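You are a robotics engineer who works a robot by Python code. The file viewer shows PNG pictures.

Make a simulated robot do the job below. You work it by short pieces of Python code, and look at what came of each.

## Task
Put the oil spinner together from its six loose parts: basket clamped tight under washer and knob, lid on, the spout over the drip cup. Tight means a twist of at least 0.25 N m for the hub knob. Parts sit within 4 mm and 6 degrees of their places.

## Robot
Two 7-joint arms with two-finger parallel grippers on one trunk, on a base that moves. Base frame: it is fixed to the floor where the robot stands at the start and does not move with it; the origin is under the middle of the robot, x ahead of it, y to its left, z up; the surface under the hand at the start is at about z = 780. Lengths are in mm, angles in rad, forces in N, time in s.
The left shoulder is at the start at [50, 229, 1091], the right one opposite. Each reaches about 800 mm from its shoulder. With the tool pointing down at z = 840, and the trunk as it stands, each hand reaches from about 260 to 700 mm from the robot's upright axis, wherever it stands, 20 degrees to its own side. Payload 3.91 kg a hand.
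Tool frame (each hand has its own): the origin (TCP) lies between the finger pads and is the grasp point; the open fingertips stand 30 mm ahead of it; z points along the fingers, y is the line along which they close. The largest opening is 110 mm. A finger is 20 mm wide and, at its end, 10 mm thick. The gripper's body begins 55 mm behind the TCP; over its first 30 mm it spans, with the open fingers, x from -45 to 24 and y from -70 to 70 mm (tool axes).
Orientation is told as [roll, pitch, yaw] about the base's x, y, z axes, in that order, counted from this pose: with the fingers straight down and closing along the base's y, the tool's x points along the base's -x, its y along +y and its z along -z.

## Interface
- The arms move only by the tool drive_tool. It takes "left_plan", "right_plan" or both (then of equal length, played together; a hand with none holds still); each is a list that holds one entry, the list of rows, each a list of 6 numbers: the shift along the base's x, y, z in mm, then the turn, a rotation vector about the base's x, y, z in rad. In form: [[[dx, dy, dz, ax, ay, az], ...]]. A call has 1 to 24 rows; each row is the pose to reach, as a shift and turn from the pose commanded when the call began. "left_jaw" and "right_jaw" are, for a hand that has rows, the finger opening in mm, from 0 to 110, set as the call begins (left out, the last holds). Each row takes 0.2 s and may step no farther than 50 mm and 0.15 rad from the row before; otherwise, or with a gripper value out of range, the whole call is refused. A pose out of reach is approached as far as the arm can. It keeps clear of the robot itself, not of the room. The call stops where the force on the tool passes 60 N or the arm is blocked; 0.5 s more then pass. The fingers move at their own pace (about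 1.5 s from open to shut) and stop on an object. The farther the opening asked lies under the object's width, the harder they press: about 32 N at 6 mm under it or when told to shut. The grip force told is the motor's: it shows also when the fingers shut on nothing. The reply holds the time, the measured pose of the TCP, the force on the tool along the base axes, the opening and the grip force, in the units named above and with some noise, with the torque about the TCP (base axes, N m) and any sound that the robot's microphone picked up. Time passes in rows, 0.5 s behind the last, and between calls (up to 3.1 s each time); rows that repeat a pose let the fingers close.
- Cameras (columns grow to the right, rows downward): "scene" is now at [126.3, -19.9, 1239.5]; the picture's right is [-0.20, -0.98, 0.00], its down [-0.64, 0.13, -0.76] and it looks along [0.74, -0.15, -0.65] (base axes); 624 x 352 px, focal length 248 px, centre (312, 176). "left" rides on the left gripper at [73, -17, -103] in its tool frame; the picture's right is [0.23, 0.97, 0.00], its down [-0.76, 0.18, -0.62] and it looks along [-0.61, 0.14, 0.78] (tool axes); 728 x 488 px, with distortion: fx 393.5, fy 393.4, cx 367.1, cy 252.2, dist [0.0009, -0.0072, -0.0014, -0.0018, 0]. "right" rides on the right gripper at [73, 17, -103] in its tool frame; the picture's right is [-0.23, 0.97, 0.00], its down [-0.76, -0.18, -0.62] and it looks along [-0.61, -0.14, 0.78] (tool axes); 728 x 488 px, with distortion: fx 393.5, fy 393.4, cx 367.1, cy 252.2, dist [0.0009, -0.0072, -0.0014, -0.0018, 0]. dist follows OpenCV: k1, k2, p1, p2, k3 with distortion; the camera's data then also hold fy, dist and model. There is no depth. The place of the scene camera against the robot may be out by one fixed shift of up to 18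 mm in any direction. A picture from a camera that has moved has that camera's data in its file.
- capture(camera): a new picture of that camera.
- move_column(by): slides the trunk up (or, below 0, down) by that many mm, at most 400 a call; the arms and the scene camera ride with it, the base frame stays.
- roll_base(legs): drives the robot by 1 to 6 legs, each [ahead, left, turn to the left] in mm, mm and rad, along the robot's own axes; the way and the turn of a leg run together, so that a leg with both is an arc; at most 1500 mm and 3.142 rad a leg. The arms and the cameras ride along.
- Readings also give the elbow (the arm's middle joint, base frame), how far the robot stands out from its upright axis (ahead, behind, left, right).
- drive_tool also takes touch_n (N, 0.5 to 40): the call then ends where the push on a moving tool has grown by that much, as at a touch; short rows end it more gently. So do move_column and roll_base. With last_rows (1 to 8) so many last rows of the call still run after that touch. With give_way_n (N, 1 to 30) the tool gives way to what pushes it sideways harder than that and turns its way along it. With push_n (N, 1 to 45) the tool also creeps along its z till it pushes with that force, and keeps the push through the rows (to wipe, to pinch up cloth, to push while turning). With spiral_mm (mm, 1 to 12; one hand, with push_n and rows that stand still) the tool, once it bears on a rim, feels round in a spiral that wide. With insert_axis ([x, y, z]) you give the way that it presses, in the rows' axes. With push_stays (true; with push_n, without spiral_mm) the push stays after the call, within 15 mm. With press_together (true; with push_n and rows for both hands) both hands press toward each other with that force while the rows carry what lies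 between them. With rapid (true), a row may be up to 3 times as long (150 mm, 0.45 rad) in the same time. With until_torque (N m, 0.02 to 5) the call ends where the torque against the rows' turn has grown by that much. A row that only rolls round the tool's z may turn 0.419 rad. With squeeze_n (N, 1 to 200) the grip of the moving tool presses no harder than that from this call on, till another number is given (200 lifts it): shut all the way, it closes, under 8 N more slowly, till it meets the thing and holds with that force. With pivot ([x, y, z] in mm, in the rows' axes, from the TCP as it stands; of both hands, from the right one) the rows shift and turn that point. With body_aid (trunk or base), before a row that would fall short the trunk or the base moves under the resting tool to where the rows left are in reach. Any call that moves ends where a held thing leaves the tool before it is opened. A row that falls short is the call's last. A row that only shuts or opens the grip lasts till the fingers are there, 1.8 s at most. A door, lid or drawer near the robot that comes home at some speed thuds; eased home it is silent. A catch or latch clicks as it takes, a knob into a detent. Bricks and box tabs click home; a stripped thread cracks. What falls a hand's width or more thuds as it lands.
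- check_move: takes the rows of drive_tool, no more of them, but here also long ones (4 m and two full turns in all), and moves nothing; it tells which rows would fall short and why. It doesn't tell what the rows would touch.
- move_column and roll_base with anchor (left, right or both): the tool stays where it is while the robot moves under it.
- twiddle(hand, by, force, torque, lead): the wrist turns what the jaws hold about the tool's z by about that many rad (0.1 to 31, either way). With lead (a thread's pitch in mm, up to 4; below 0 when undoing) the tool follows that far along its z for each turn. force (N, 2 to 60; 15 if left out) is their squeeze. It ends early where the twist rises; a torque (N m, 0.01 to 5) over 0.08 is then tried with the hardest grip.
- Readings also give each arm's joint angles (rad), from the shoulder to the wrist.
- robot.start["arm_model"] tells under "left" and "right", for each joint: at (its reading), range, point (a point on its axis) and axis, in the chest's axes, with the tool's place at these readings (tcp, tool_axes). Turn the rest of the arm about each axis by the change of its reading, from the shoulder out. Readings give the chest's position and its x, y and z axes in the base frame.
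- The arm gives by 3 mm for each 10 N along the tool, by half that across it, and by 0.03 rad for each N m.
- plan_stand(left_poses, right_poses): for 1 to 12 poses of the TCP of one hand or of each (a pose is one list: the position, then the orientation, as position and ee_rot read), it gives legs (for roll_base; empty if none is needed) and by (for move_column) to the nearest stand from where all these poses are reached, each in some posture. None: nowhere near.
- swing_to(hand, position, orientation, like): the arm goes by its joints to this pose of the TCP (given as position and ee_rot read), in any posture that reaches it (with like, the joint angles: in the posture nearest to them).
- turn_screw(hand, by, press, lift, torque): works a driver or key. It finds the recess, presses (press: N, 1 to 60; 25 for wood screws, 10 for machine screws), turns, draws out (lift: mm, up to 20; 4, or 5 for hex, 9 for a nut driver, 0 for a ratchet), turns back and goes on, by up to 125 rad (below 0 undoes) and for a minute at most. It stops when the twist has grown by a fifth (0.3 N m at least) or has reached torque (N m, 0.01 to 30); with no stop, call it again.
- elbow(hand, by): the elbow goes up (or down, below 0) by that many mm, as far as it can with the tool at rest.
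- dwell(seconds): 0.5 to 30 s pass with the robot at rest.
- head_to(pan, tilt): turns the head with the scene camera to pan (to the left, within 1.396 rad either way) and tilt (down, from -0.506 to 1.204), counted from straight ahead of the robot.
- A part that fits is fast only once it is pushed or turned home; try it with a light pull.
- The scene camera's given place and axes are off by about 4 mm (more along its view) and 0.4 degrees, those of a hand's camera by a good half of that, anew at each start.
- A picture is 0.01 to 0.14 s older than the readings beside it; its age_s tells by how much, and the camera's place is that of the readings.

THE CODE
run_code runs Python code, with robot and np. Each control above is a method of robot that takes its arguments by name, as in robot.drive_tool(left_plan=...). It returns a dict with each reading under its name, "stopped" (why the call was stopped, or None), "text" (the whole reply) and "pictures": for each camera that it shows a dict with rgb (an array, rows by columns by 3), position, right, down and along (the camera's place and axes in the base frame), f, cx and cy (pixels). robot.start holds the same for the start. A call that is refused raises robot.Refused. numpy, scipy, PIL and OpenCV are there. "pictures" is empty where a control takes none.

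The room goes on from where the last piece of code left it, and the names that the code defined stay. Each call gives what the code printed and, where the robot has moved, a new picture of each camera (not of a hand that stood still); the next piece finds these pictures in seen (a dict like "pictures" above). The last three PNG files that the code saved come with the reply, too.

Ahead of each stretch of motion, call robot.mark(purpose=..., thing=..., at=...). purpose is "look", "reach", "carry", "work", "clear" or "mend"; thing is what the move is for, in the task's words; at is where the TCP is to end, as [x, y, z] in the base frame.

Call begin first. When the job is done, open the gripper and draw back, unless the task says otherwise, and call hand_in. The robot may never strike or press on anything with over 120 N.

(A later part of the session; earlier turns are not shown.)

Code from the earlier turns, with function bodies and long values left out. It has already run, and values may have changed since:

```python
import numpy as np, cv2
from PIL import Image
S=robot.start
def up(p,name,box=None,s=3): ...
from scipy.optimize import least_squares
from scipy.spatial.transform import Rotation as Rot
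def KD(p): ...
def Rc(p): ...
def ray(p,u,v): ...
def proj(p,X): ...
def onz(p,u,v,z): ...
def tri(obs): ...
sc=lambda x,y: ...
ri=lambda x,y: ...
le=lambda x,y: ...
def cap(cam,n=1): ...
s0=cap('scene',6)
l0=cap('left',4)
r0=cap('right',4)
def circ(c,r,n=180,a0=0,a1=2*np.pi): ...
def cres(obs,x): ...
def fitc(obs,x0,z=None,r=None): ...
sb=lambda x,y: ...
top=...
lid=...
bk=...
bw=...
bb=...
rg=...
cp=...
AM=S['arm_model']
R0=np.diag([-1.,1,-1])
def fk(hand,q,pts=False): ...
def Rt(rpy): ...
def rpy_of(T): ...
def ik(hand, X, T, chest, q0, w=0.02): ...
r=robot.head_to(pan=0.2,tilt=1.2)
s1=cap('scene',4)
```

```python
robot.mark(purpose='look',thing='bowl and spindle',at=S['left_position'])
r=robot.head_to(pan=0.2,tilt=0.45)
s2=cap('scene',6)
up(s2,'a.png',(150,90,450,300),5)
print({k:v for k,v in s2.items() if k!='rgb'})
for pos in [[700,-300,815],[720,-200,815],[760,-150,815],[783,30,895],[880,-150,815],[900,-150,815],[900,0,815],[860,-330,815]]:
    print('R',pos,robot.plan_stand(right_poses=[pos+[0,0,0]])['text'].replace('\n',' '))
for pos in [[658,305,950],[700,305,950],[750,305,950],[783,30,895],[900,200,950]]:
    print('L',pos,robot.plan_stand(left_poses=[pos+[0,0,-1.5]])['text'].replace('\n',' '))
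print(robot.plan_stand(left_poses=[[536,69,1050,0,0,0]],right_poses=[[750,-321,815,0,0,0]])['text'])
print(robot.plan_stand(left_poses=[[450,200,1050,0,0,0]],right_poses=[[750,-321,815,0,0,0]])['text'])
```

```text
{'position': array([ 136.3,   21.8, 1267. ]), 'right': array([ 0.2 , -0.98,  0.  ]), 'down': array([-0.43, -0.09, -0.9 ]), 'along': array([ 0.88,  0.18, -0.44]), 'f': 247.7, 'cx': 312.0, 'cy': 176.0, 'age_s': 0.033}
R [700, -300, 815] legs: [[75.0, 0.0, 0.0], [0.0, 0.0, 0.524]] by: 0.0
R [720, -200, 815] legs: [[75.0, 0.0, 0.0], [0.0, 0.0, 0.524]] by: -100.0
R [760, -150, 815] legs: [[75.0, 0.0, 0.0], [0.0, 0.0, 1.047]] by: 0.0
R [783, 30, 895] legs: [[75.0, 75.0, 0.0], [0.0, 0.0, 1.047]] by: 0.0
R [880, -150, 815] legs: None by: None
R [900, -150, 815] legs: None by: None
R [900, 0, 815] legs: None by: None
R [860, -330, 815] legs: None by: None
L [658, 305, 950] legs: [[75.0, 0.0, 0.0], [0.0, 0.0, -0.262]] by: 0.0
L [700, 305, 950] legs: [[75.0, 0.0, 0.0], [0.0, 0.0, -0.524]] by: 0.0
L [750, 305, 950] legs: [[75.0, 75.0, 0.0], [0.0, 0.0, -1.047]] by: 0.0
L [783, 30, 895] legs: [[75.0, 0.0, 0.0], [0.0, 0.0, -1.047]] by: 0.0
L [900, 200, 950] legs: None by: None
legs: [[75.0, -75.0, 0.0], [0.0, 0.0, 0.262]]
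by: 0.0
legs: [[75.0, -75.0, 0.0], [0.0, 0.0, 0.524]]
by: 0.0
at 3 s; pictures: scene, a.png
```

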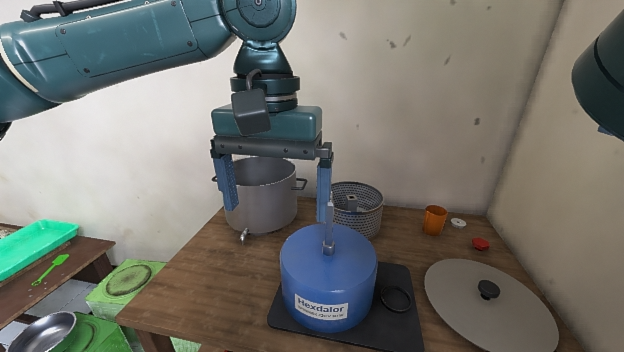

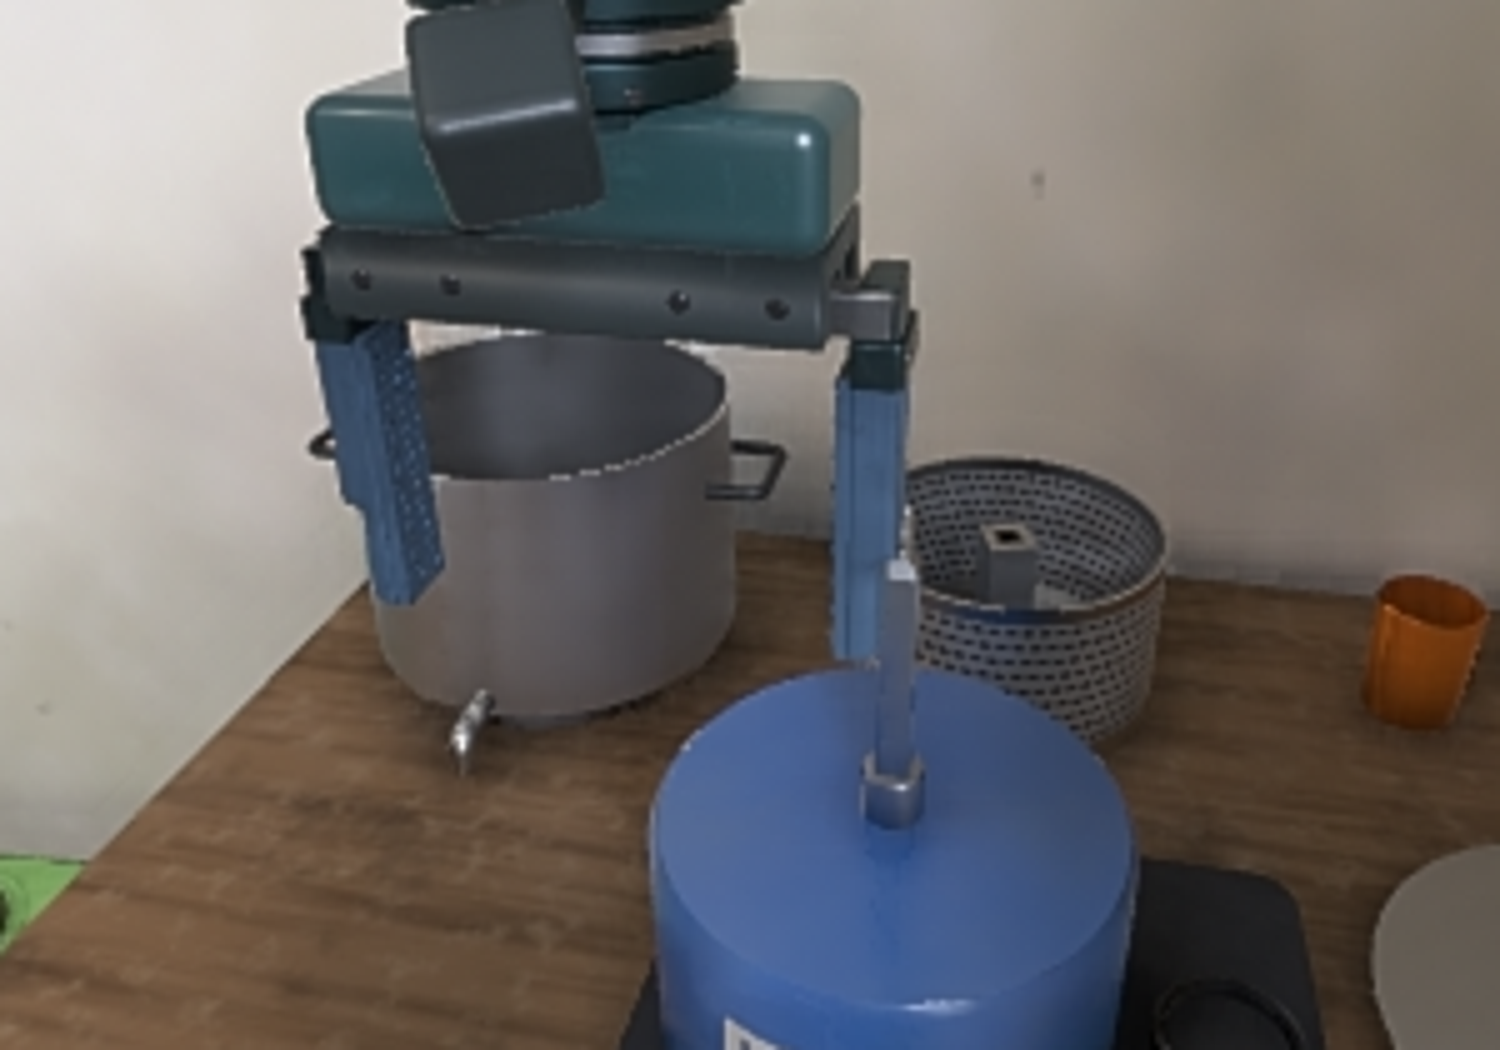

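```python
q=np.array(S['left_joint angles'])
ch=np.array([75,15,1276,0.])
for X,yaw in [([473,138,1290],0),([560,250,1150],-.7),([658,305,1030],-1.48),([658,305,940],-1.48),([658,305,1100],-1.48),([620,200,1230],-1.0),([536,-43,1235],0),([536,-43,1030],0)]:
    q,e=ik('left',X,Rt([0,0,yaw]),ch,q); print(X,q,round(e,2),fk('left',q,True)[2][3]+ch[:3])
```

```text
[473, 138, 1290] [ 2.06  0.61 -1.52  1.77  2.04 -1.8   1.23] 0.0 [ 358.81  404.99 1402.16]
[560, 250, 1150] [ 1.8   0.83 -1.68  1.67  1.73 -1.61  0.13] 0.0 [ 344.21  458.75 1324.25]
[658, 305, 1030] [ 1.55  0.65 -1.74  1.11  1.64 -1.41 -1.03] 0.0 [ 383.04  416.77 1267.93]
[658, 305, 940] [ 1.39  0.59 -1.76  0.99  1.61 -1.25 -1.07] 0.0 [ 388.85  399.74 1224.75]
[658, 305, 1100] [ 1.63  0.67 -1.64  1.13  1.63 -1.57 -1.02] 0.0 [ 380.34  420.33 1290.38]
[620, 200, 1230] [ 1.86  0.53 -1.59  1.25  1.77 -1.77 -0.26] 0.0 [ 390.75  383.63 1355.87]
[536, -43, 1235] [ 1.96  0.02 -1.63  1.22  1.96 -1.65  1.21] 0.0 [ 412.44  229.18 1392.87]
[536, -43, 1030] [ 1.64  0.02 -1.85  1.33  1.71 -1.31  1.28] 0.0 [ 434.87  230.5  1293.16]
at 3 s; pictures: none, as the robot has not moved
```

```python
def brief(r,hands=('left','right')):
    print('stopped:',r['stopped'],'| t',r['clock'],'| base',r['robot x, y, heading'],'chest',r['chest position'])
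    for h in hands:
        print(' ',h,r[h+'_position'],r[h+'_ee_rot'],'F',r[h+'_force'],'M',r[h+'_wrist_torque'],'w',r[h+'_grip_width'],'gf',r[h+'_gripper_force'],'\n     q',r[h+'_joint angles'],'elb',r[h+'_elbow'])
    ex=[l for l in r['text'].split('\n') if l.split(':')[0] not in S]
    if ex: print('  extra:',ex)
robot.mark(purpose='reach',thing='bowl',at=[473,138,1290])
r=robot.roll_base(legs=[[75,15,0]]); brief(r)
l1=cap('left',3); r1=cap('right',3); s3=cap('scene',4)
r=robot.move_column(by=185); brief(r)
l2=cap('left',3); r2=cap('right',3); s4=cap('scene',4)
up(s4,'a.png',(150,130,560,352),3.8)
```

```text
stopped: None | t 4.2 | base [73.4, 16.6, -0.002] chest [73.5, 15.8, 1090.5]
  left [472.7, 135.4, 1105.3] [0.002, 0.001, -0.001] F [0.1, 0.1, 0.7] M [0.02, 0.0, 0.01] w 109.8 gf 0.0 
     q [2.061, 0.606, -1.522, 1.768, 2.042, -1.803, 1.229] elb [359.1, 404.6, 1216.2]
  right [556.5, -299.9, 1206.4] [0.0, 0.001, 0.0] F [0.0, -0.3, -0.3] M [-0.06, 0.02, 0.0] w 110.1 gf 0.0 
     q [2.203, -0.393, 1.604, 1.124, -2.035, -2.0, -0.826] elb [363.4, -117.0, 1264.2]
stopped: None | t 7.0 | base [73.8, 16.7, -0.002] chest [73.7, 15.1, 1276.5]
  left [473.6, 136.4, 1290.2] [0.002, 0.001, -0.001] F [1.0, 0.5, 0.1] M [0.0, 0.02, 0.03] w 109.8 gf 0.0 
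     q [2.061, 0.606, -1.52, 1.768, 2.042, -1.803, 1.23] elb [358.0, 404.1, 1403.8]
  right [557.1, -300.2, 1391.8] [0.0, 0.001, 0.0] F [0.4, 0.6, -0.8] M [-0.02, -0.02, -0.02] w 110.1 gf 0.0 
     q [2.203, -0.393, 1.602, 1.126, -2.033, -2.0, -0.827] elb [363.4, -112.9, 1450.0]
at 7 s; pictures: scene, right, left, a.png
```

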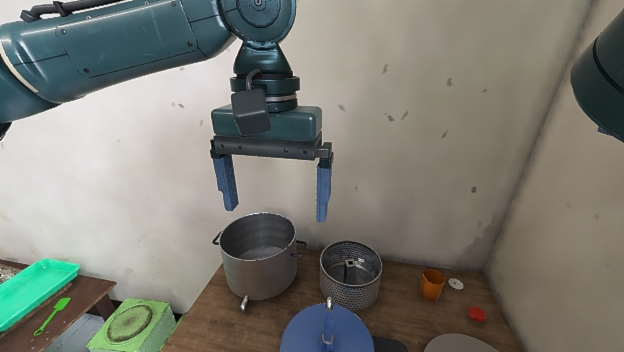

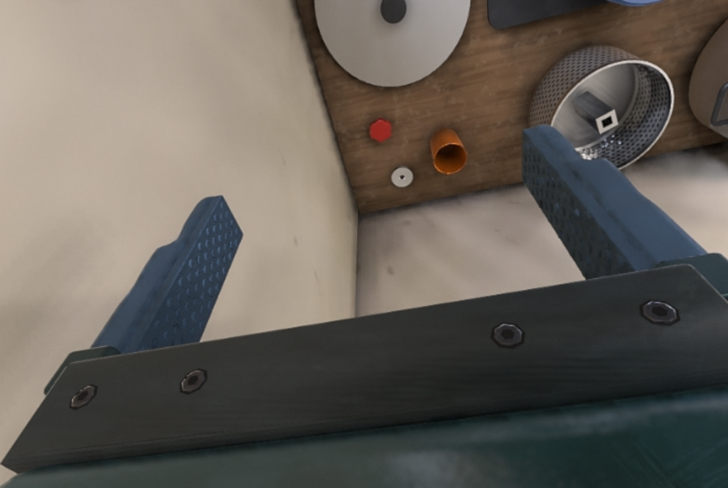

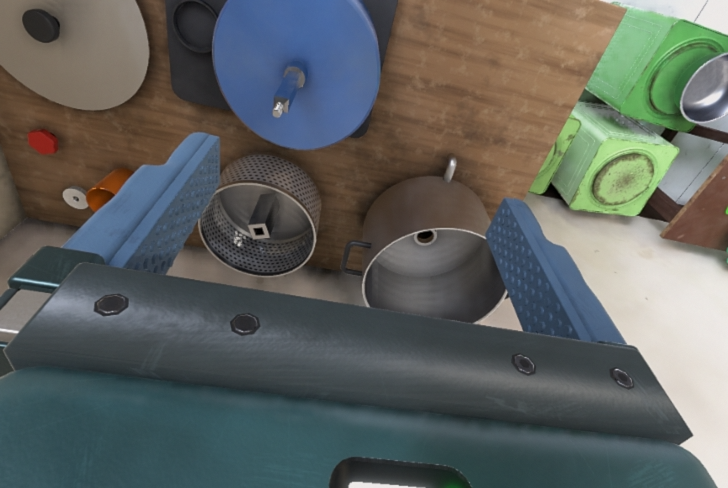

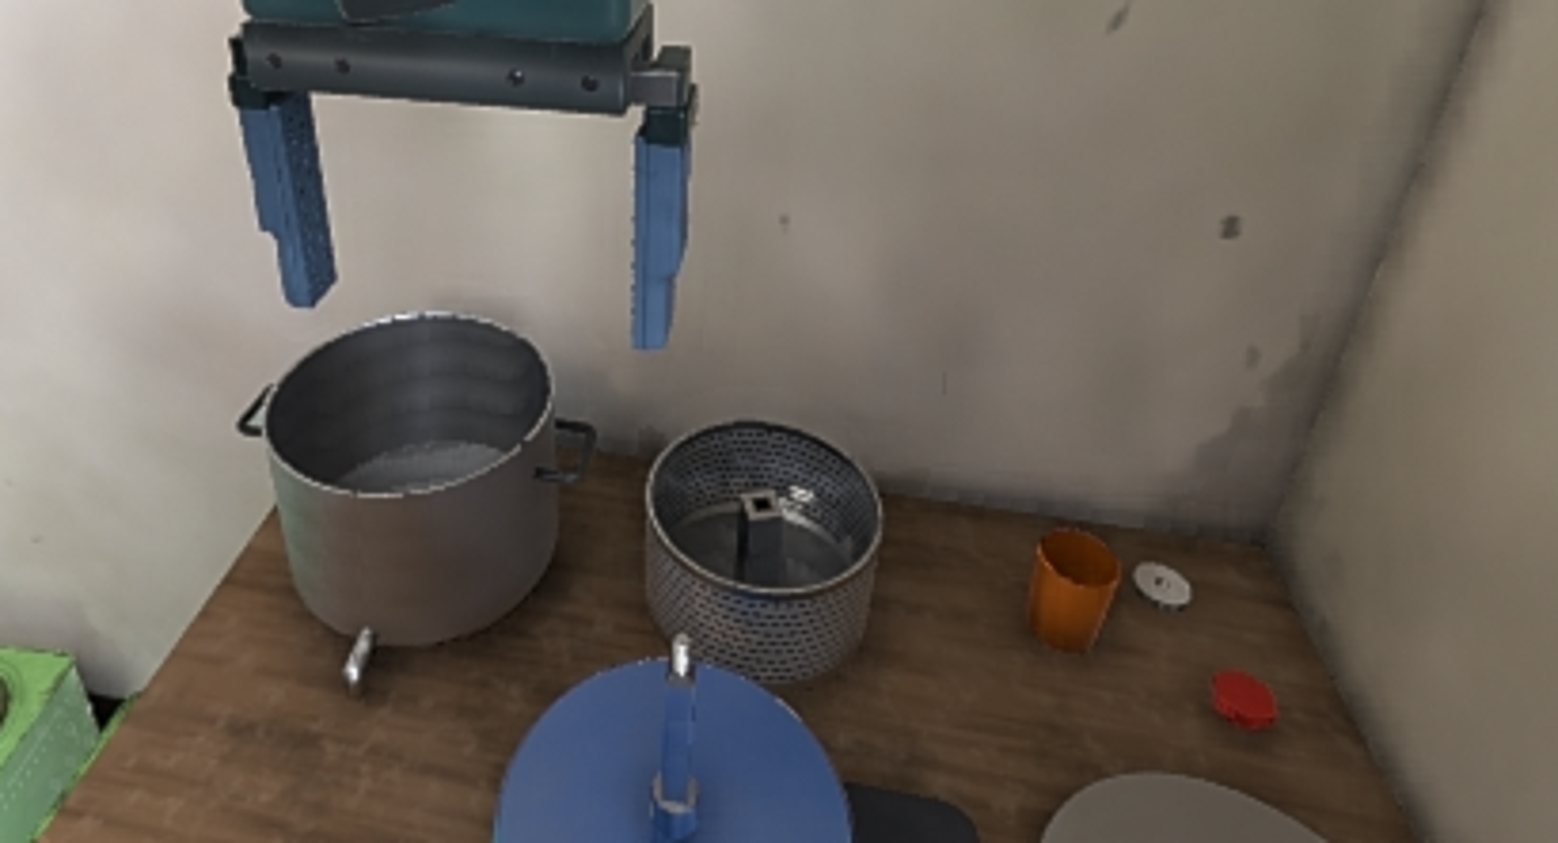

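```python
up(l2,'a.png',(190,140,520,330),4.7)
up(l2,'b.png',(150,0,400,160),6)
up(r2,'c.png',(360,30,700,200),4.5)
```

```text
at 7 s; pictures: a.png, b.png, c.png
```

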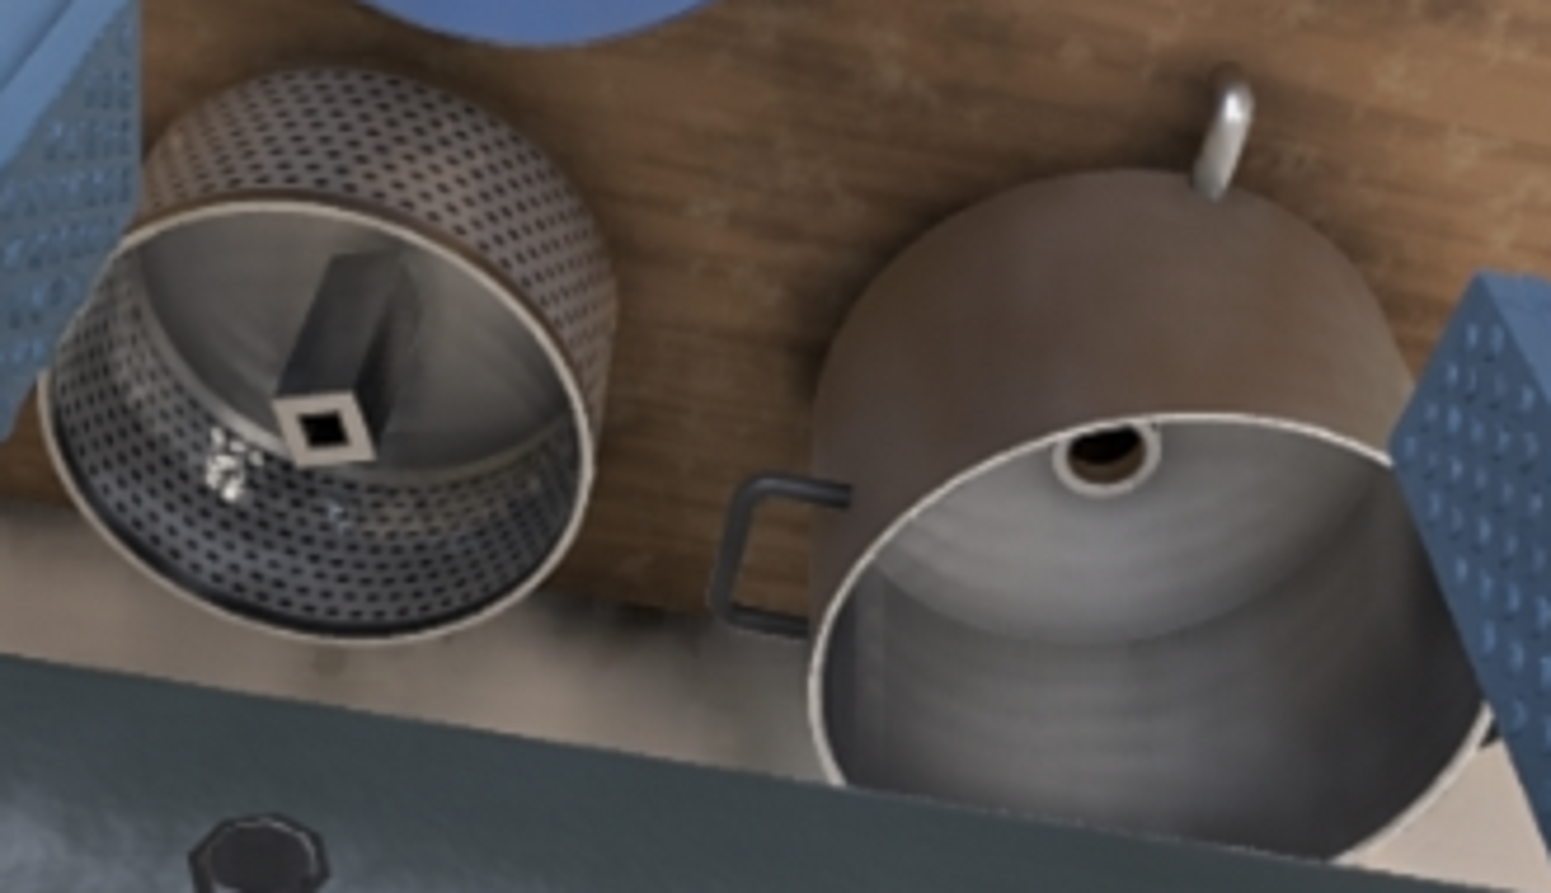

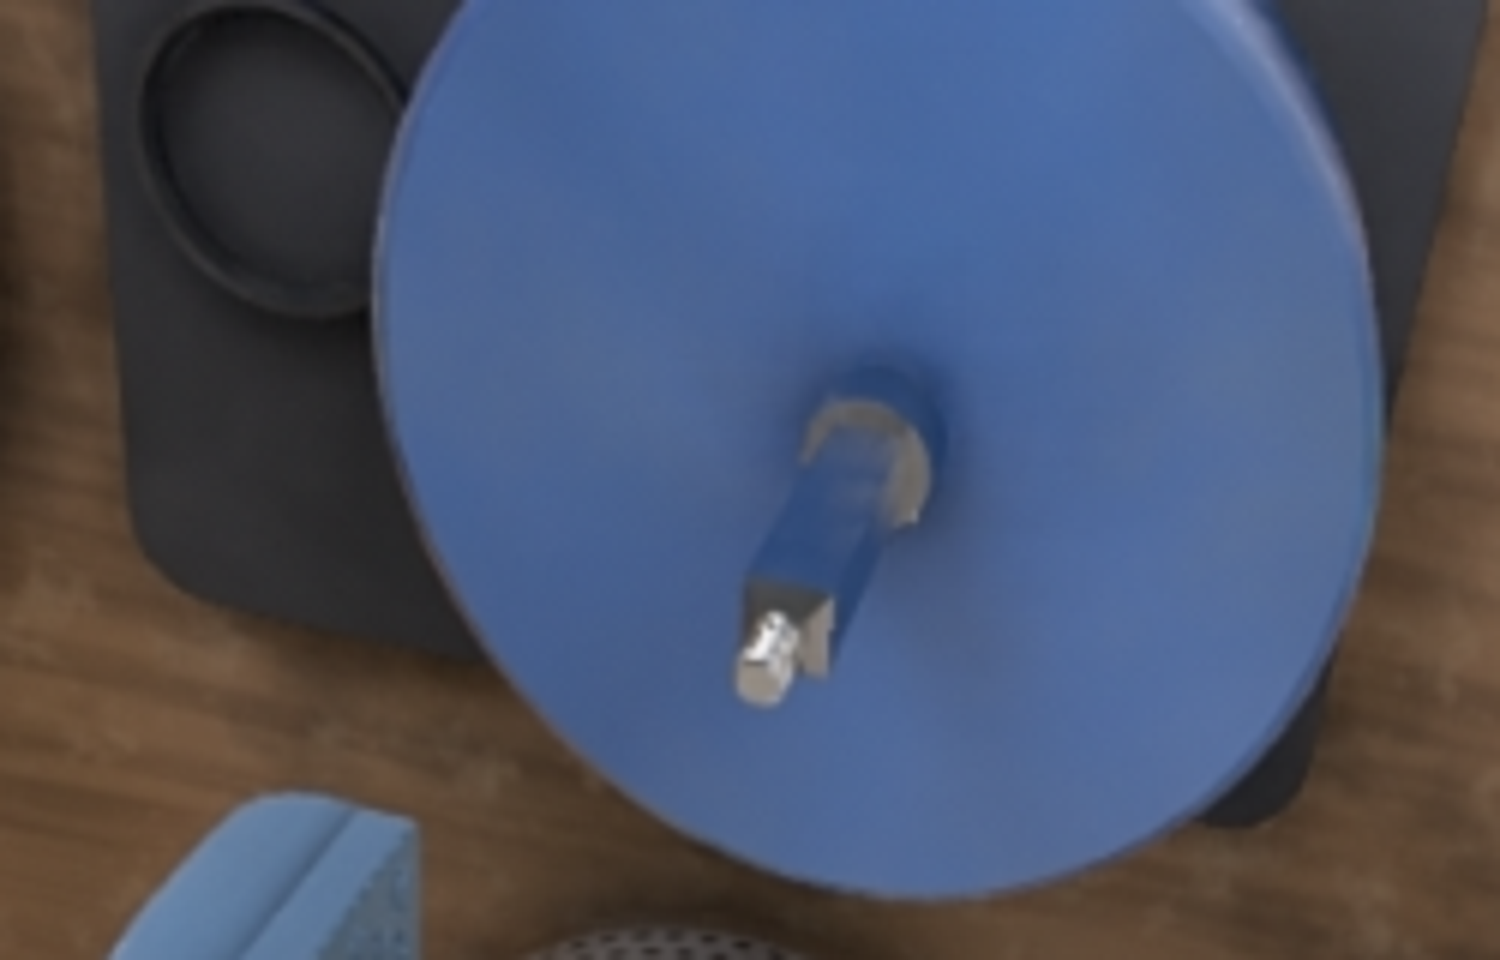

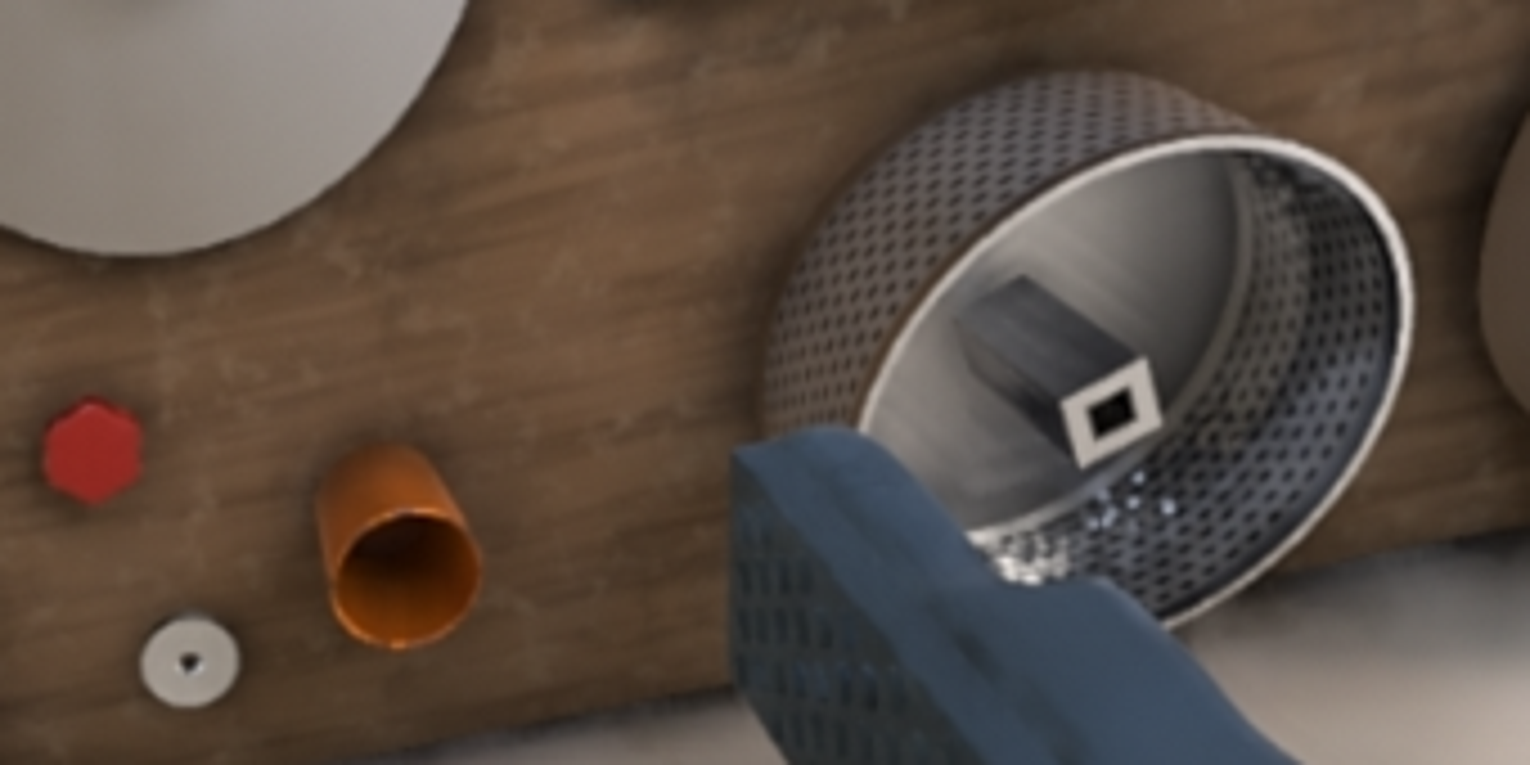

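```python
def V(p,x0,y0,s): return lambda x,y:(p,x0+x/s-.5,y0+y/s-.5)
la=V(l2,190,140,4.7); lb=V(l2,150,0,6); rc=V(r2,360,30,4.5); s4v=V(s4,150,130,3.8); s2v=V(s2,150,90,5)
sc=V(s0,50,70,4); ri=V(r0,300,0,3.5); le=V(l0,80,0,3.5); sz=V(s0,305,105,14)
for p,n in [(s0,'scene'),(s2,'scene'),(s3,'scene'),(s4,'scene'),(l0,'left'),(l1,'left'),(l2,'left'),(r0,'right'),(r1,'right'),(r2,'right')]: p['cam']=n
PTS={
 'lidknob':[sc(1286,409),ri(439,343)],
 'knob':[sz(848,492),ri(358,770),rc(93,453),s4v(1245,695)],
 'washer':[sz(608,317),ri(438,921),rc(189,663),s4v(1162,583)],
 'hub':[sb(1214,279),la(324,430),rc(1112,412),s4v(761,503),s2v(1008,537)],
 'h1':[la(274,400),rc(1059,402)],'h2':[la(354,393),rc(1143,359),ri(1351,742)],'h3':[la(375,460),rc(1164,423),ri(1360,792)],'h4':[la(296,466),rc(1082,468)],
 'tip':[sb(984,234),lb(762,684),s4v(682,641),s2v(906,514)],
 'collar':[sb(1087,590),le(675,775),lb(866,468),s4v(675,791),s2v(892,772)],
 'corner':[sz(890,185),ri(257,1040),s4v(1268,545)],
 'spout':[sb(470,735),le(1352,945),la(1237,100),s4v(354,672),s2v(462,738)],
}
CIR={
 'top':([536,69,900,95],[sc(*q) for q in [(540,420),(600,372),(700,333),(780,328),(870,355)]]+[le(*q) for q in [(1025,850),(950,935),(850,980),(750,990),(520,940),(420,865)]]+[lb(*q) for q in [(460,5),(400,120),(371,280),(400,480),(490,665),(620,795),(780,878),(930,900),(1100,866),(1250,750),(1350,580),(1383,400)]]+[s4v(*q) for q in [(510,770),(560,700),(640,662),(720,668),(800,718),(845,800)]]+[s2v(*q) for q in [(660,780),(740,703),(840,667),(980,678),(1070,730),(1125,810)]]),
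 'lid':([570,-263,794,118],[sc(*q) for q in [(1098,450),(1130,385),(1240,345),(1350,362),(1440,420),(1467,490),(1420,570),(1320,593),(1200,568),(1120,505)]]+[ri(*q) for q in [(230,3),(130,140),(99,290),(140,460),(260,575),(410,609),(600,550),(720,410),(763,240),(740,90),(680,3)]]+[le(*q) for q in [(5,380),(60,500),(70,600),(40,685)]]+[rc(*q) for q in [(5,228),(140,256),(300,208),(420,90),(465,5)]]),
 'basket':([783,30,898,89],[sb(*q) for q in [(1020,260),(1100,205),(1250,175),(1370,198),(1422,262),(1380,320),(1280,360),(1150,372),(1060,355)]]+[ri(*q) for q in [(1200,672),(1280,620),(1380,585),(1460,575),(1495,578)]]+[la(*q) for q in [(130,240),(260,205),(400,230),(520,310),(588,450),(540,570),(370,641),(200,595),(90,500),(43,400)]]+[rc(*q) for q in [(865,420),(930,295),(1050,190),(1220,141),(1340,180),(1404,300),(1350,470),(1240,578),(1175,622)]]+[s4v(*q) for q in [(648,490),(750,421),(850,463),(881,520),(840,580),(775,594),(690,562)]]),
 'rim':([765,312,965,110],[sb(*q) for q in [(70,262),(160,180),(300,125),(520,86),(660,92),(730,125),(740,165),(680,232),(560,292),(400,338),(250,352),(130,345)]]+[la(*q) for q in [(838,780),(814,690),(850,575),(950,482),(1080,428),(1220,415),(1380,457),(1485,720),(1420,805),(1345,858)]]+[s4v(*q) for q in [(265,425),(310,353),(420,315),(510,335),(553,395),(500,460),(390,495),(300,476)]]+[s2v(*q) for q in [(450,345),(680,352),(727,395),(660,450),(560,476),(450,478)]]),
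 'ring':([536,-78,795,30],[sc(*q) for q in [(957,535),(1005,493),(1060,525),(1015,571)]]+[ri(*q) for q in [(875,100),(940,172),(1030,130),(1077,30)]]+[le(*q) for q in [(165,440),(230,370),(320,392),(215,530)]]+[lb(*q) for q in [(146,120),(185,235),(300,315),(390,100),(300,15),(185,25)]]),
 'cup':([802,-212,863,28],[sz(*q) for q in [(203,200),(320,148),(452,210),(330,268)]]+[ri(*q) for q in [(580,905),(650,843),(716,885),(640,946)]]+[rc(*q) for q in [(333,590),(410,513),(480,570),(400,646)]]+[s4v(*q) for q in [(1038,548),(1075,530),(1120,570),(1085,586)]]),
}
def adj(p,e,n=None):
    q=dict(p); C=Rc(p); U,_,Vt=np.linalg.svd(C); C=U@Vt
    pos=p['position']+C.T@e[:3]; C=Rot.from_rotvec(e[3:6]).as_matrix()@C
    if n is not None: pos=pos+n[:3]; C=Rot.from_rotvec(n[3:6]).as_matrix()@C
    q['position']=pos;q['right'],q['down'],q['along']=C; return q
def und(o):
    K,D=KD(o[0]); return np.r_[cv2.undistortPoints(np.array([[o[1:]]],float),K,D)[0,0],1.]
def bundle(PTS,CIR,verbose=True):
    pics={id(o[0]):o[0] for ob in list(PTS.values())+[c[1] for c in CIR.values()] for o in ob}
    ids=list(pics); cams=['scene','left','right']
    PU={k:[(id(o[0]),und(o)) for o in ob] for k,ob in PTS.items()}
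    CU={}
    for k,(x0,ob) in CIR.items():
        d={}
        for o in ob: d.setdefault(id(o[0]),[]).append(und(o))
        CU[k]={i:np.array(v) for i,v in d.items()}
    x0=np.r_[np.zeros(18+6*len(ids)),np.concatenate([tri(o)[0] for o in PTS.values()]),np.concatenate([c[0] for c in CIR.values()])]
    sig=np.r_[[9,9,9],[.007]*3,([1.5,1.5,2.5]+[.003]*3)*2,([.8]*3+[.0012]*3)*len(ids)]
    n0=len(sig)
    def f(x):
        e=x[:n0]*sig
        A={i:adj(pics[i],e[6*cams.index(pics[i]['cam']):][:6],e[18+6*j:][:6]) for j,i in enumerate(ids)}
        A={i:(a['position'],Rc(a),a['f']) for i,a in A.items()}
        out=[x[:n0]];k=n0
        for nm,ob in PU.items():
            X=x[k:k+3];k+=3
            for i,u in ob:
                o,C,ff=A[i];c=C@(X-o);out.append((c[:2]/c[2]-u[:2])*ff/.5)
        for nm,d in CU.items():
            c=x[k:k+4];k+=4
            for i,U in d.items():
                o,C,ff=A[i];H=C@np.c_[[c[3],0,0],[0,c[3],0],c[:3]-o];Hi=np.linalg.inv(H);Q=Hi.T@np.diag([1,1,-1.])@Hi
                g=U@Q;out.append((g*U).sum(1)/(2*np.linalg.norm(g[:,:2],axis=1))*ff/.5)
        return np.concatenate(out)
    s=least_squares(f,x0,loss='soft_l1',f_scale=2);x=s.x;e=x[:n0]*sig;k=n0;res={}
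    for nm in PTS:res[nm]=x[k:k+3];k+=3
    for nm in CIR:res[nm]=x[k:k+4];k+=4
    E={c:e[6*j:6*j+6] for j,c in enumerate(cams)}
    if verbose:
        print('rms',np.sqrt(np.mean(s.fun[n0:]**2))*.5)
        for c in E:print(c,E[c][:3],np.degrees(E[c][3:]))
        for nm in res:print(nm,res[nm])
    return res,E
res,E=bundle(PTS,CIR)
A=lambda p:adj(p,E[p['cam']])
tube=[(A(l2),)+la(*q)[1:] for q in [(1064,458),(1105,487),(1148,450),(1135,477),(1078,480),(1135,428)]]
for z in [815,825,835,845]:print('tube',fitc(tube,[765,312,z,15],z=z))
```

```text
rms 0.4679900459625227
scene [ 1.62  6.37 11.74] [-0.05  0.01  0.12]
left [ 0.84 -0.39 -4.11] [-0.06 -0.09 -0.19]
right [-0.61 -0.03  1.59] [0.18 0.08 0.1 ]
lidknob [ 573.24 -265.52  825.21]
knob [ 757.1  -323.89  799.23]
washer [ 865.24 -302.19  785.69]
hub [792.77  34.41 878.78]
h1 [785.9   16.63 875.92]
h2 [776.43  42.92 876.57]
h3 [801.53  52.24 877.57]
h4 [810.85  25.87 878.93]
tip [ 537.52   68.25 1032.13]
collar [536.94  67.64 913.3 ]
corner [ 935.55 -409.9   776.52]
spout [639.12 320.41 802.8 ]
top [535.49  67.8  891.48  99.02]
lid [ 573.02 -265.63  789.9   118.97]
basket [792.99  34.08 885.12  89.93]
rim [787.32 321.39 947.18 113.14]
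ring [537.75 -79.86 790.22  30.94]
cup [ 813.58 -212.02  852.39   28.47]
tube (array([786.08, 319.19, 815.  ,  16.15]), 0.10897510466623841)
tube (array([779.39, 315.75, 825.  ,  15.87]), 0.10897509707541309)
tube (array([772.69, 312.32, 835.  ,  15.59]), 0.10897515761063889)
tube (array([765.99, 308.88, 845.  ,  15.31]), 0.10897510677373998)
at 7 s; pictures: none, as the robot has not moved
```

```python
from scipy.interpolate import PchipInterpolator
last=r
def pose(h,r=None):
    r=r or last; return np.array(r[h+'_position'],float),Rt(r[h+'_ee_rot'])
CMD={h:pose(h) for h in ('left','right')}
def rows_to(h,way,step=40,astep=.125,n=None,frm=None,ease=True):
    X0,T0=frm or CMD[h]
    W=[np.zeros(6)]
    for X,o in way:
        T=T0 if o is None else (o if np.shape(o)==(3,3) else Rt(o))
        W.append(np.r_[np.array(X,float)-X0,Rot.from_matrix(T@T0.T).as_rotvec()])
    W=np.array(W); cost=lambda D:np.maximum(np.linalg.norm(D[:,:3],axis=1)/step,np.linalg.norm(D[:,3:],axis=1)/astep)+1e-9
    s=np.r_[0,np.cumsum(cost(np.diff(W,axis=0)))]; F=PchipInterpolator(s,W)(np.linspace(0,s[-1],600))
    s=np.r_[0,np.cumsum(cost(np.diff(F,axis=0)))]
    n=n or min(24,max(2,int(np.ceil(s[-1]+1.4))))
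    w=np.ones(n)
    if ease and n>=5: w[[0,-1]]=.45; w[[1,-2]]=.85
    t=np.cumsum(w)/w.sum()*s[-1]
    return np.array([np.interp(t,s,F[:,j]) for j in range(6)]).T
def run(h,rows,jaw=None,show=True,**kw):
    global last
    rows=np.array(rows,float); a={h+'_plan':[rows.tolist()]}
    if jaw is not None:a[h+'_jaw']=jaw
    last=robot.drive_tool(**a,**kw)
    X0,T0=CMD[h]; CMD[h]=(X0+rows[-1,:3],Rot.from_rotvec(rows[-1,3:]).as_matrix()@T0)
    if last['stopped'] or any(k in kw for k in('push_n','give_way_n')): CMD[h]=pose(h)
    if show: brief(last,(h,)); print('  cmd',CMD[h][0],np.round(rpy_of(CMD[h][1]),3).tolist())
    return last
def go(h,way,jaw=None,step=40,astep=.125,n=None,hold=0,**kw):
    rows=rows_to(h,way,step,astep,n)
    if hold: rows=np.r_[rows,[rows[-1]]*hold]
    return run(h,rows,jaw,**kw)
def chk(h,way,**k):
    rows=rows_to(h,way,**k); print(len(rows),robot.check_move(**{h+'_plan':[rows.tolist()]})['text'])
def shot(c,n=4):
    p=cap(c,n);p['cam']=c;p['reading']={k:v for k,v in last.items() if k!='pictures'};return p
way=[([660,305,1090],[0,0,-1.4]),([674,320.7,1005],[0,0,-1.564])]
chk('left',way)
robot.mark(purpose='reach',thing='bowl',at=[674,321,922])
go('left',way,jaw=40)
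l3=shot('left'); s5=shot('scene')
up(l3,'a.png',None,2.1)
```

```text
15 every row is in reach
stopped: None | t 10.5 | base [73.8, 16.7, -0.002] chest [73.9, 15.0, 1275.2]
  left [676.0, 320.2, 1005.5] [-0.004, -0.004, -1.565] F [0.1, -0.3, -0.8] M [0.02, 0.0, 0.03] w 39.7 gf 0.1 
     q [1.454, 0.599, -1.634, 0.937, 1.573, -1.412, -1.222] elb [388.5, 400.9, 1244.1]
  extra: ["left joints allow a turn about the tool's z of: [1.745, -4.189]"]
  cmd [ 674.   320.7 1005. ] [0.0, 0.0, -1.564]
at 10 s; pictures: scene, left, a.png
```

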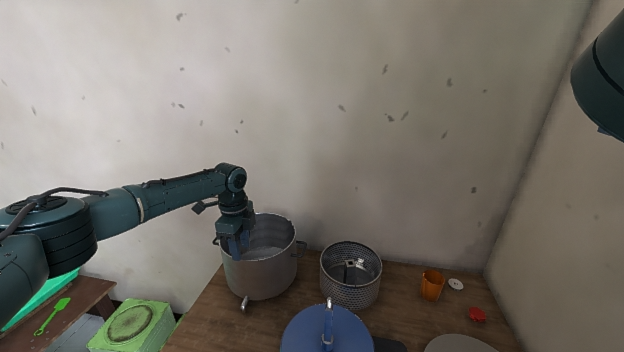

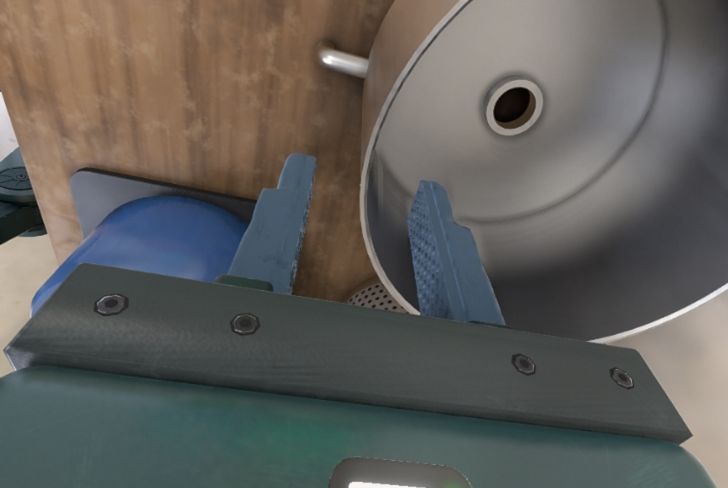

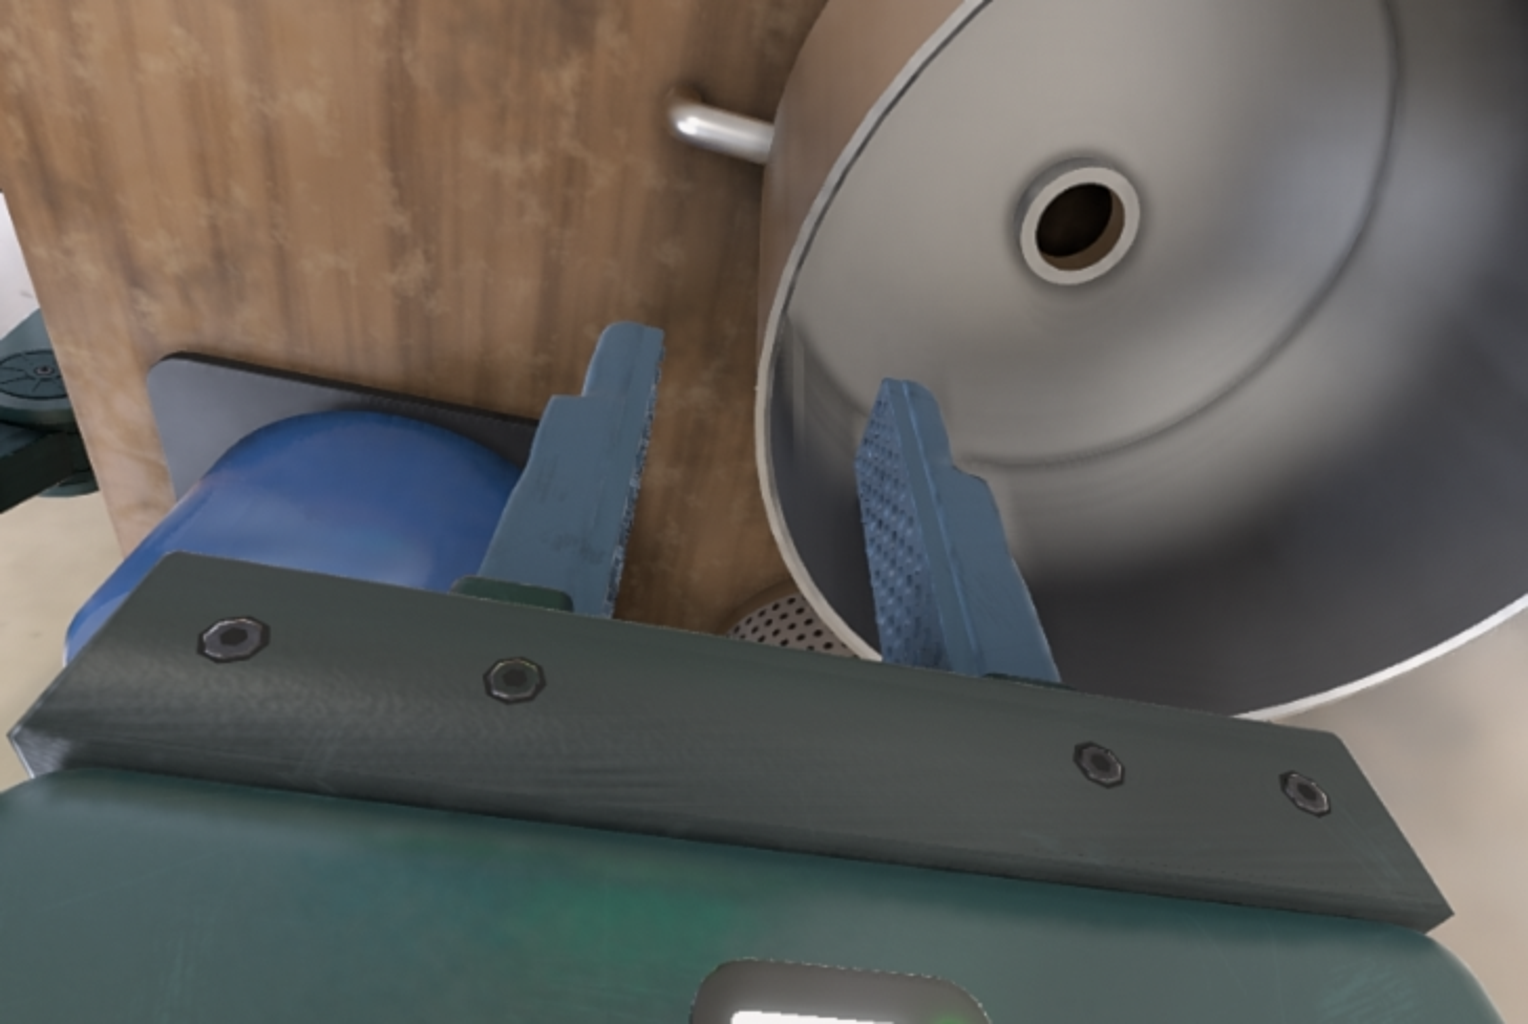

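```python
l3v=V(l3,0,0,2.1)
CIR['rim'][1].extend([l3v(*q) for q in [(975,3),(900,82),(830,183),(785,280),(763,400),(775,515),(815,600),(865,650),(1250,716),(1350,688),(1450,646),(1520,606)]])
CIR['tube']=([787,321,813,16],[la(*q) for q in [(1066,458),(1105,485),(1146,450),(1134,476),(1079,479),(1135,429)]]+[l3v(*q) for q in [(1036,235),(1050,200),(1090,183),(1124,212),(1108,252),(1070,269)]])
PTS['spout'].append(l3v(686,120))
res,E=bundle(PTS,CIR)
def overlay(p,curves,name,box=None,s=2,pts=()):
    box=box or (0,0,p['rgb'].shape[1],p['rgb'].shape[0])
    im=Image.fromarray(p['rgb']).crop(box); im=np.array(im.resize((int(im.width*s),int(im.height*s)),Image.BICUBIC))
    for C in curves:
        for u in (proj(p,C)+.5-box[:2])*s:
            if np.abs(u).max()<1e4: cv2.circle(im,(int(u[0]),int(u[1])),1,(0,255,0),-1)
    for X in pts:
        u=(proj(p,X)[0]+.5-box[:2])*s; cv2.drawMarker(im,(int(u[0]),int(u[1])),(255,0,255),cv2.MARKER_CROSS,12,1)
    Image.fromarray(im).save(name)
X,T=pose('left')
tips=[X+T@np.array([sx*10,sy*19.85,30]) for sx in(-1,1) for sy in(-1,1)]
overlay(A(l3),[circ(res['rim'],res['rim'][3]),circ(res['tube'],res['tube'][3],30)],'a.png',(250,0,728,350),3.2,pts=tips+[res['spout']])
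```

```text
rms 0.4666313252960059
scene [ 1.57  6.79 12.82] [-0.08 -0.05  0.17]
left [ 0.77  0.   -2.98] [-0.05  0.01 -0.15]
right [-0.92  0.29  2.26] [0.24 0.13 0.1 ]
lidknob [ 574.58 -266.59  824.32]
knob [ 758.85 -325.15  798.32]
washer [ 867.24 -303.5   784.75]
hub [794.81  33.83 877.47]
h1 [787.91  16.03 874.67]
h2 [778.41  42.38 875.34]
h3 [803.57  51.72 876.34]
h4 [812.92  25.29 877.67]
tip [ 539.06   67.99 1030.86]
collar [538.49  67.2  911.92]
corner [ 937.76 -411.51  775.65]
spout [644.25 321.73 797.28]
top [537.09  67.28 890.    99.23]
lid [ 574.45 -266.77  788.9   119.16]
basket [795.04  33.53 883.82  90.12]
rim [789.77 321.74 945.3  113.54]
ring [539.22 -80.71 789.02  30.99]
cup [ 815.48 -213.09  851.42   28.53]
tube [790.26 321.91 807.75  15.64]
at 10 s; pictures: a.png
```

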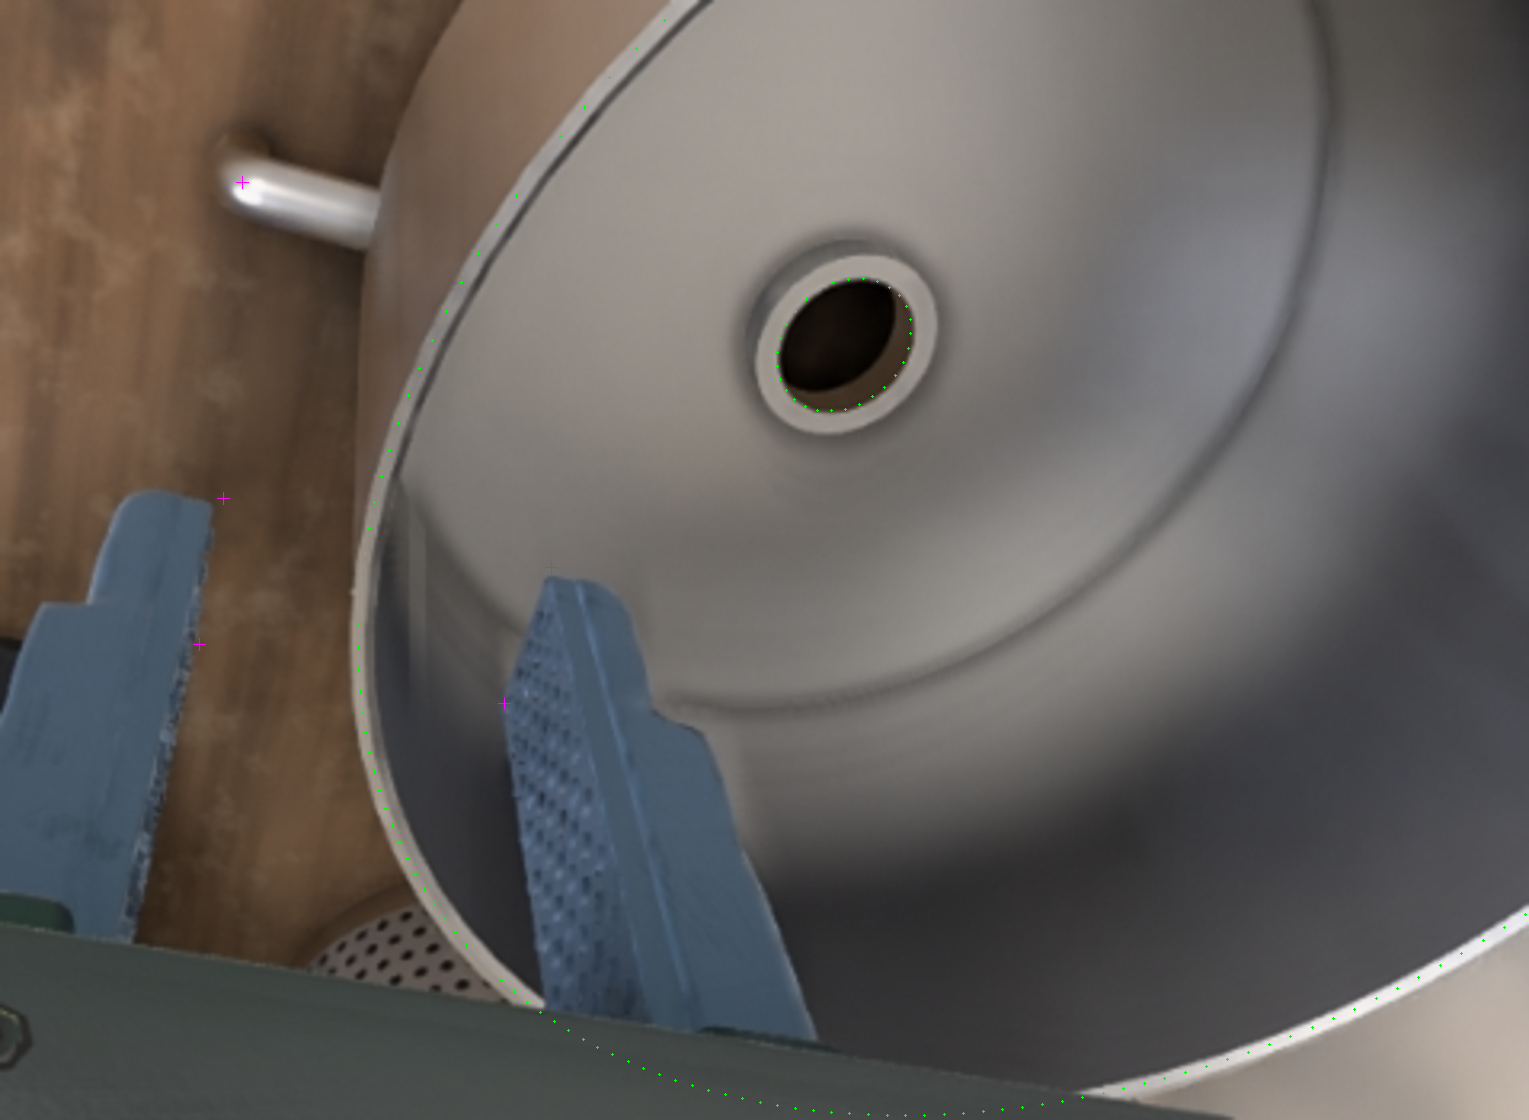

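```python
go('left',[([675,322,919],[0,0,-1.57])],step=30)
l4=shot('left')
run('left',np.zeros((2,6)),jaw=0)
l5=shot('left')
```

```text
stopped: None | t 11.9 | base [73.8, 16.7, -0.002] chest [74.0, 15.0, 1274.9]
  left [673.2, 323.1, 919.5] [-0.004, -0.003, -1.565] F [0.6, -0.1, -0.1] M [0.0, -0.01, 0.0] w 39.7 gf 0.1 
     q [1.312, 0.515, -1.667, 0.77, 1.576, -1.255, -1.299] elb [392.8, 377.5, 1203.0]
  extra: ["left joints allow a turn about the tool's z of: [1.571, -4.189]"]
  cmd [675. 322. 919.] [0.0, 0.0, -1.57]
stopped: None | t 13.1 | base [73.8, 16.7, -0.002] chest [73.9, 15.1, 1274.9]
  left [675.2, 321.5, 920.1] [0.0, -0.004, -1.569] F [1.8, 1.4, 2.0] M [-0.26, 0.23, 0.01] w 3.8 gf 32.6 
     q [1.314, 0.518, -1.667, 0.777, 1.574, -1.253, -1.299] elb [395.4, 378.9, 1203.5]
  extra: ['left_mean force: [0.84, 0.57, 0.62]', 'right_mean force: [-0.04, -0.07, -0.04]', "left joints allow a turn about the tool's z of: [1.571, -4.189]"]
  cmd [675. 322. 919.] [0.0, 0.0, -1.57]
at 13 s; pictures: scene, left
```

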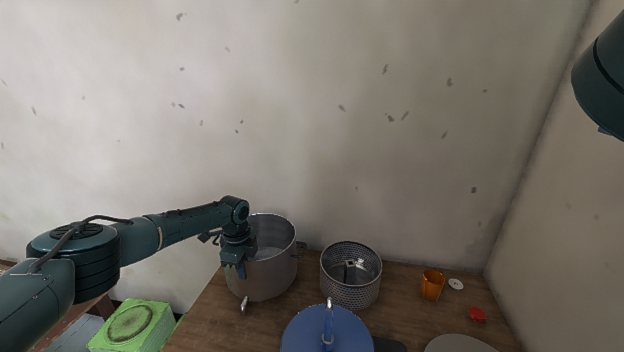

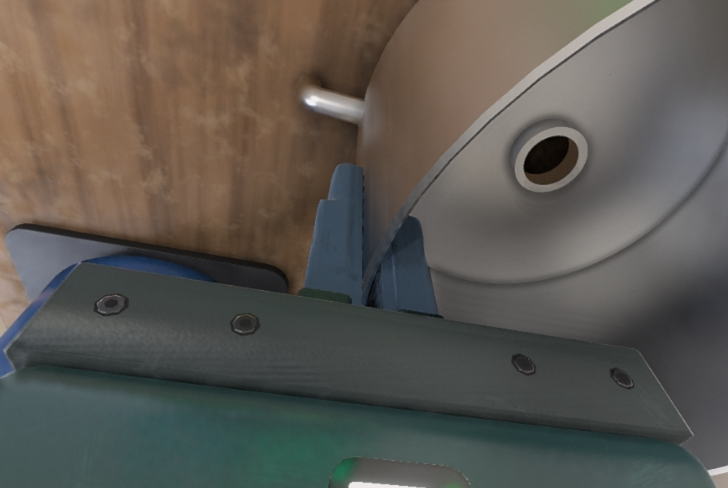

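```python
robot.mark(purpose='carry',thing='bowl',at=[538,-46,1020])
go('left',[([675,322,955],[0,0,-1.57])],n=5)
l6=shot('left')
Image.fromarray(np.hstack([l5['rgb'][:320,280:],l6['rgb'][:320,280:]])).resize((1568,560)).save('a.png')
```

```text
stopped: None | t 15.2 | base [73.8, 16.7, -0.002] chest [75.1, 14.4, 1275.0]
  left [673.4, 321.3, 955.5] [-0.004, -0.003, -1.566] F [0.5, -0.5, -8.0] M [0.01, 0.9, 0.03] w 3.8 gf 32.0 
     q [1.372, 0.569, -1.649, 0.878, 1.564, -1.321, -1.251] elb [389.1, 394.0, 1221.1]
  extra: ["left joints allow a turn about the tool's z of: [1.745, -4.189]"]
  cmd [675. 322. 955.] [0.0, 0.0, -1.57]
at 15 s; pictures: scene, left, a.png
```

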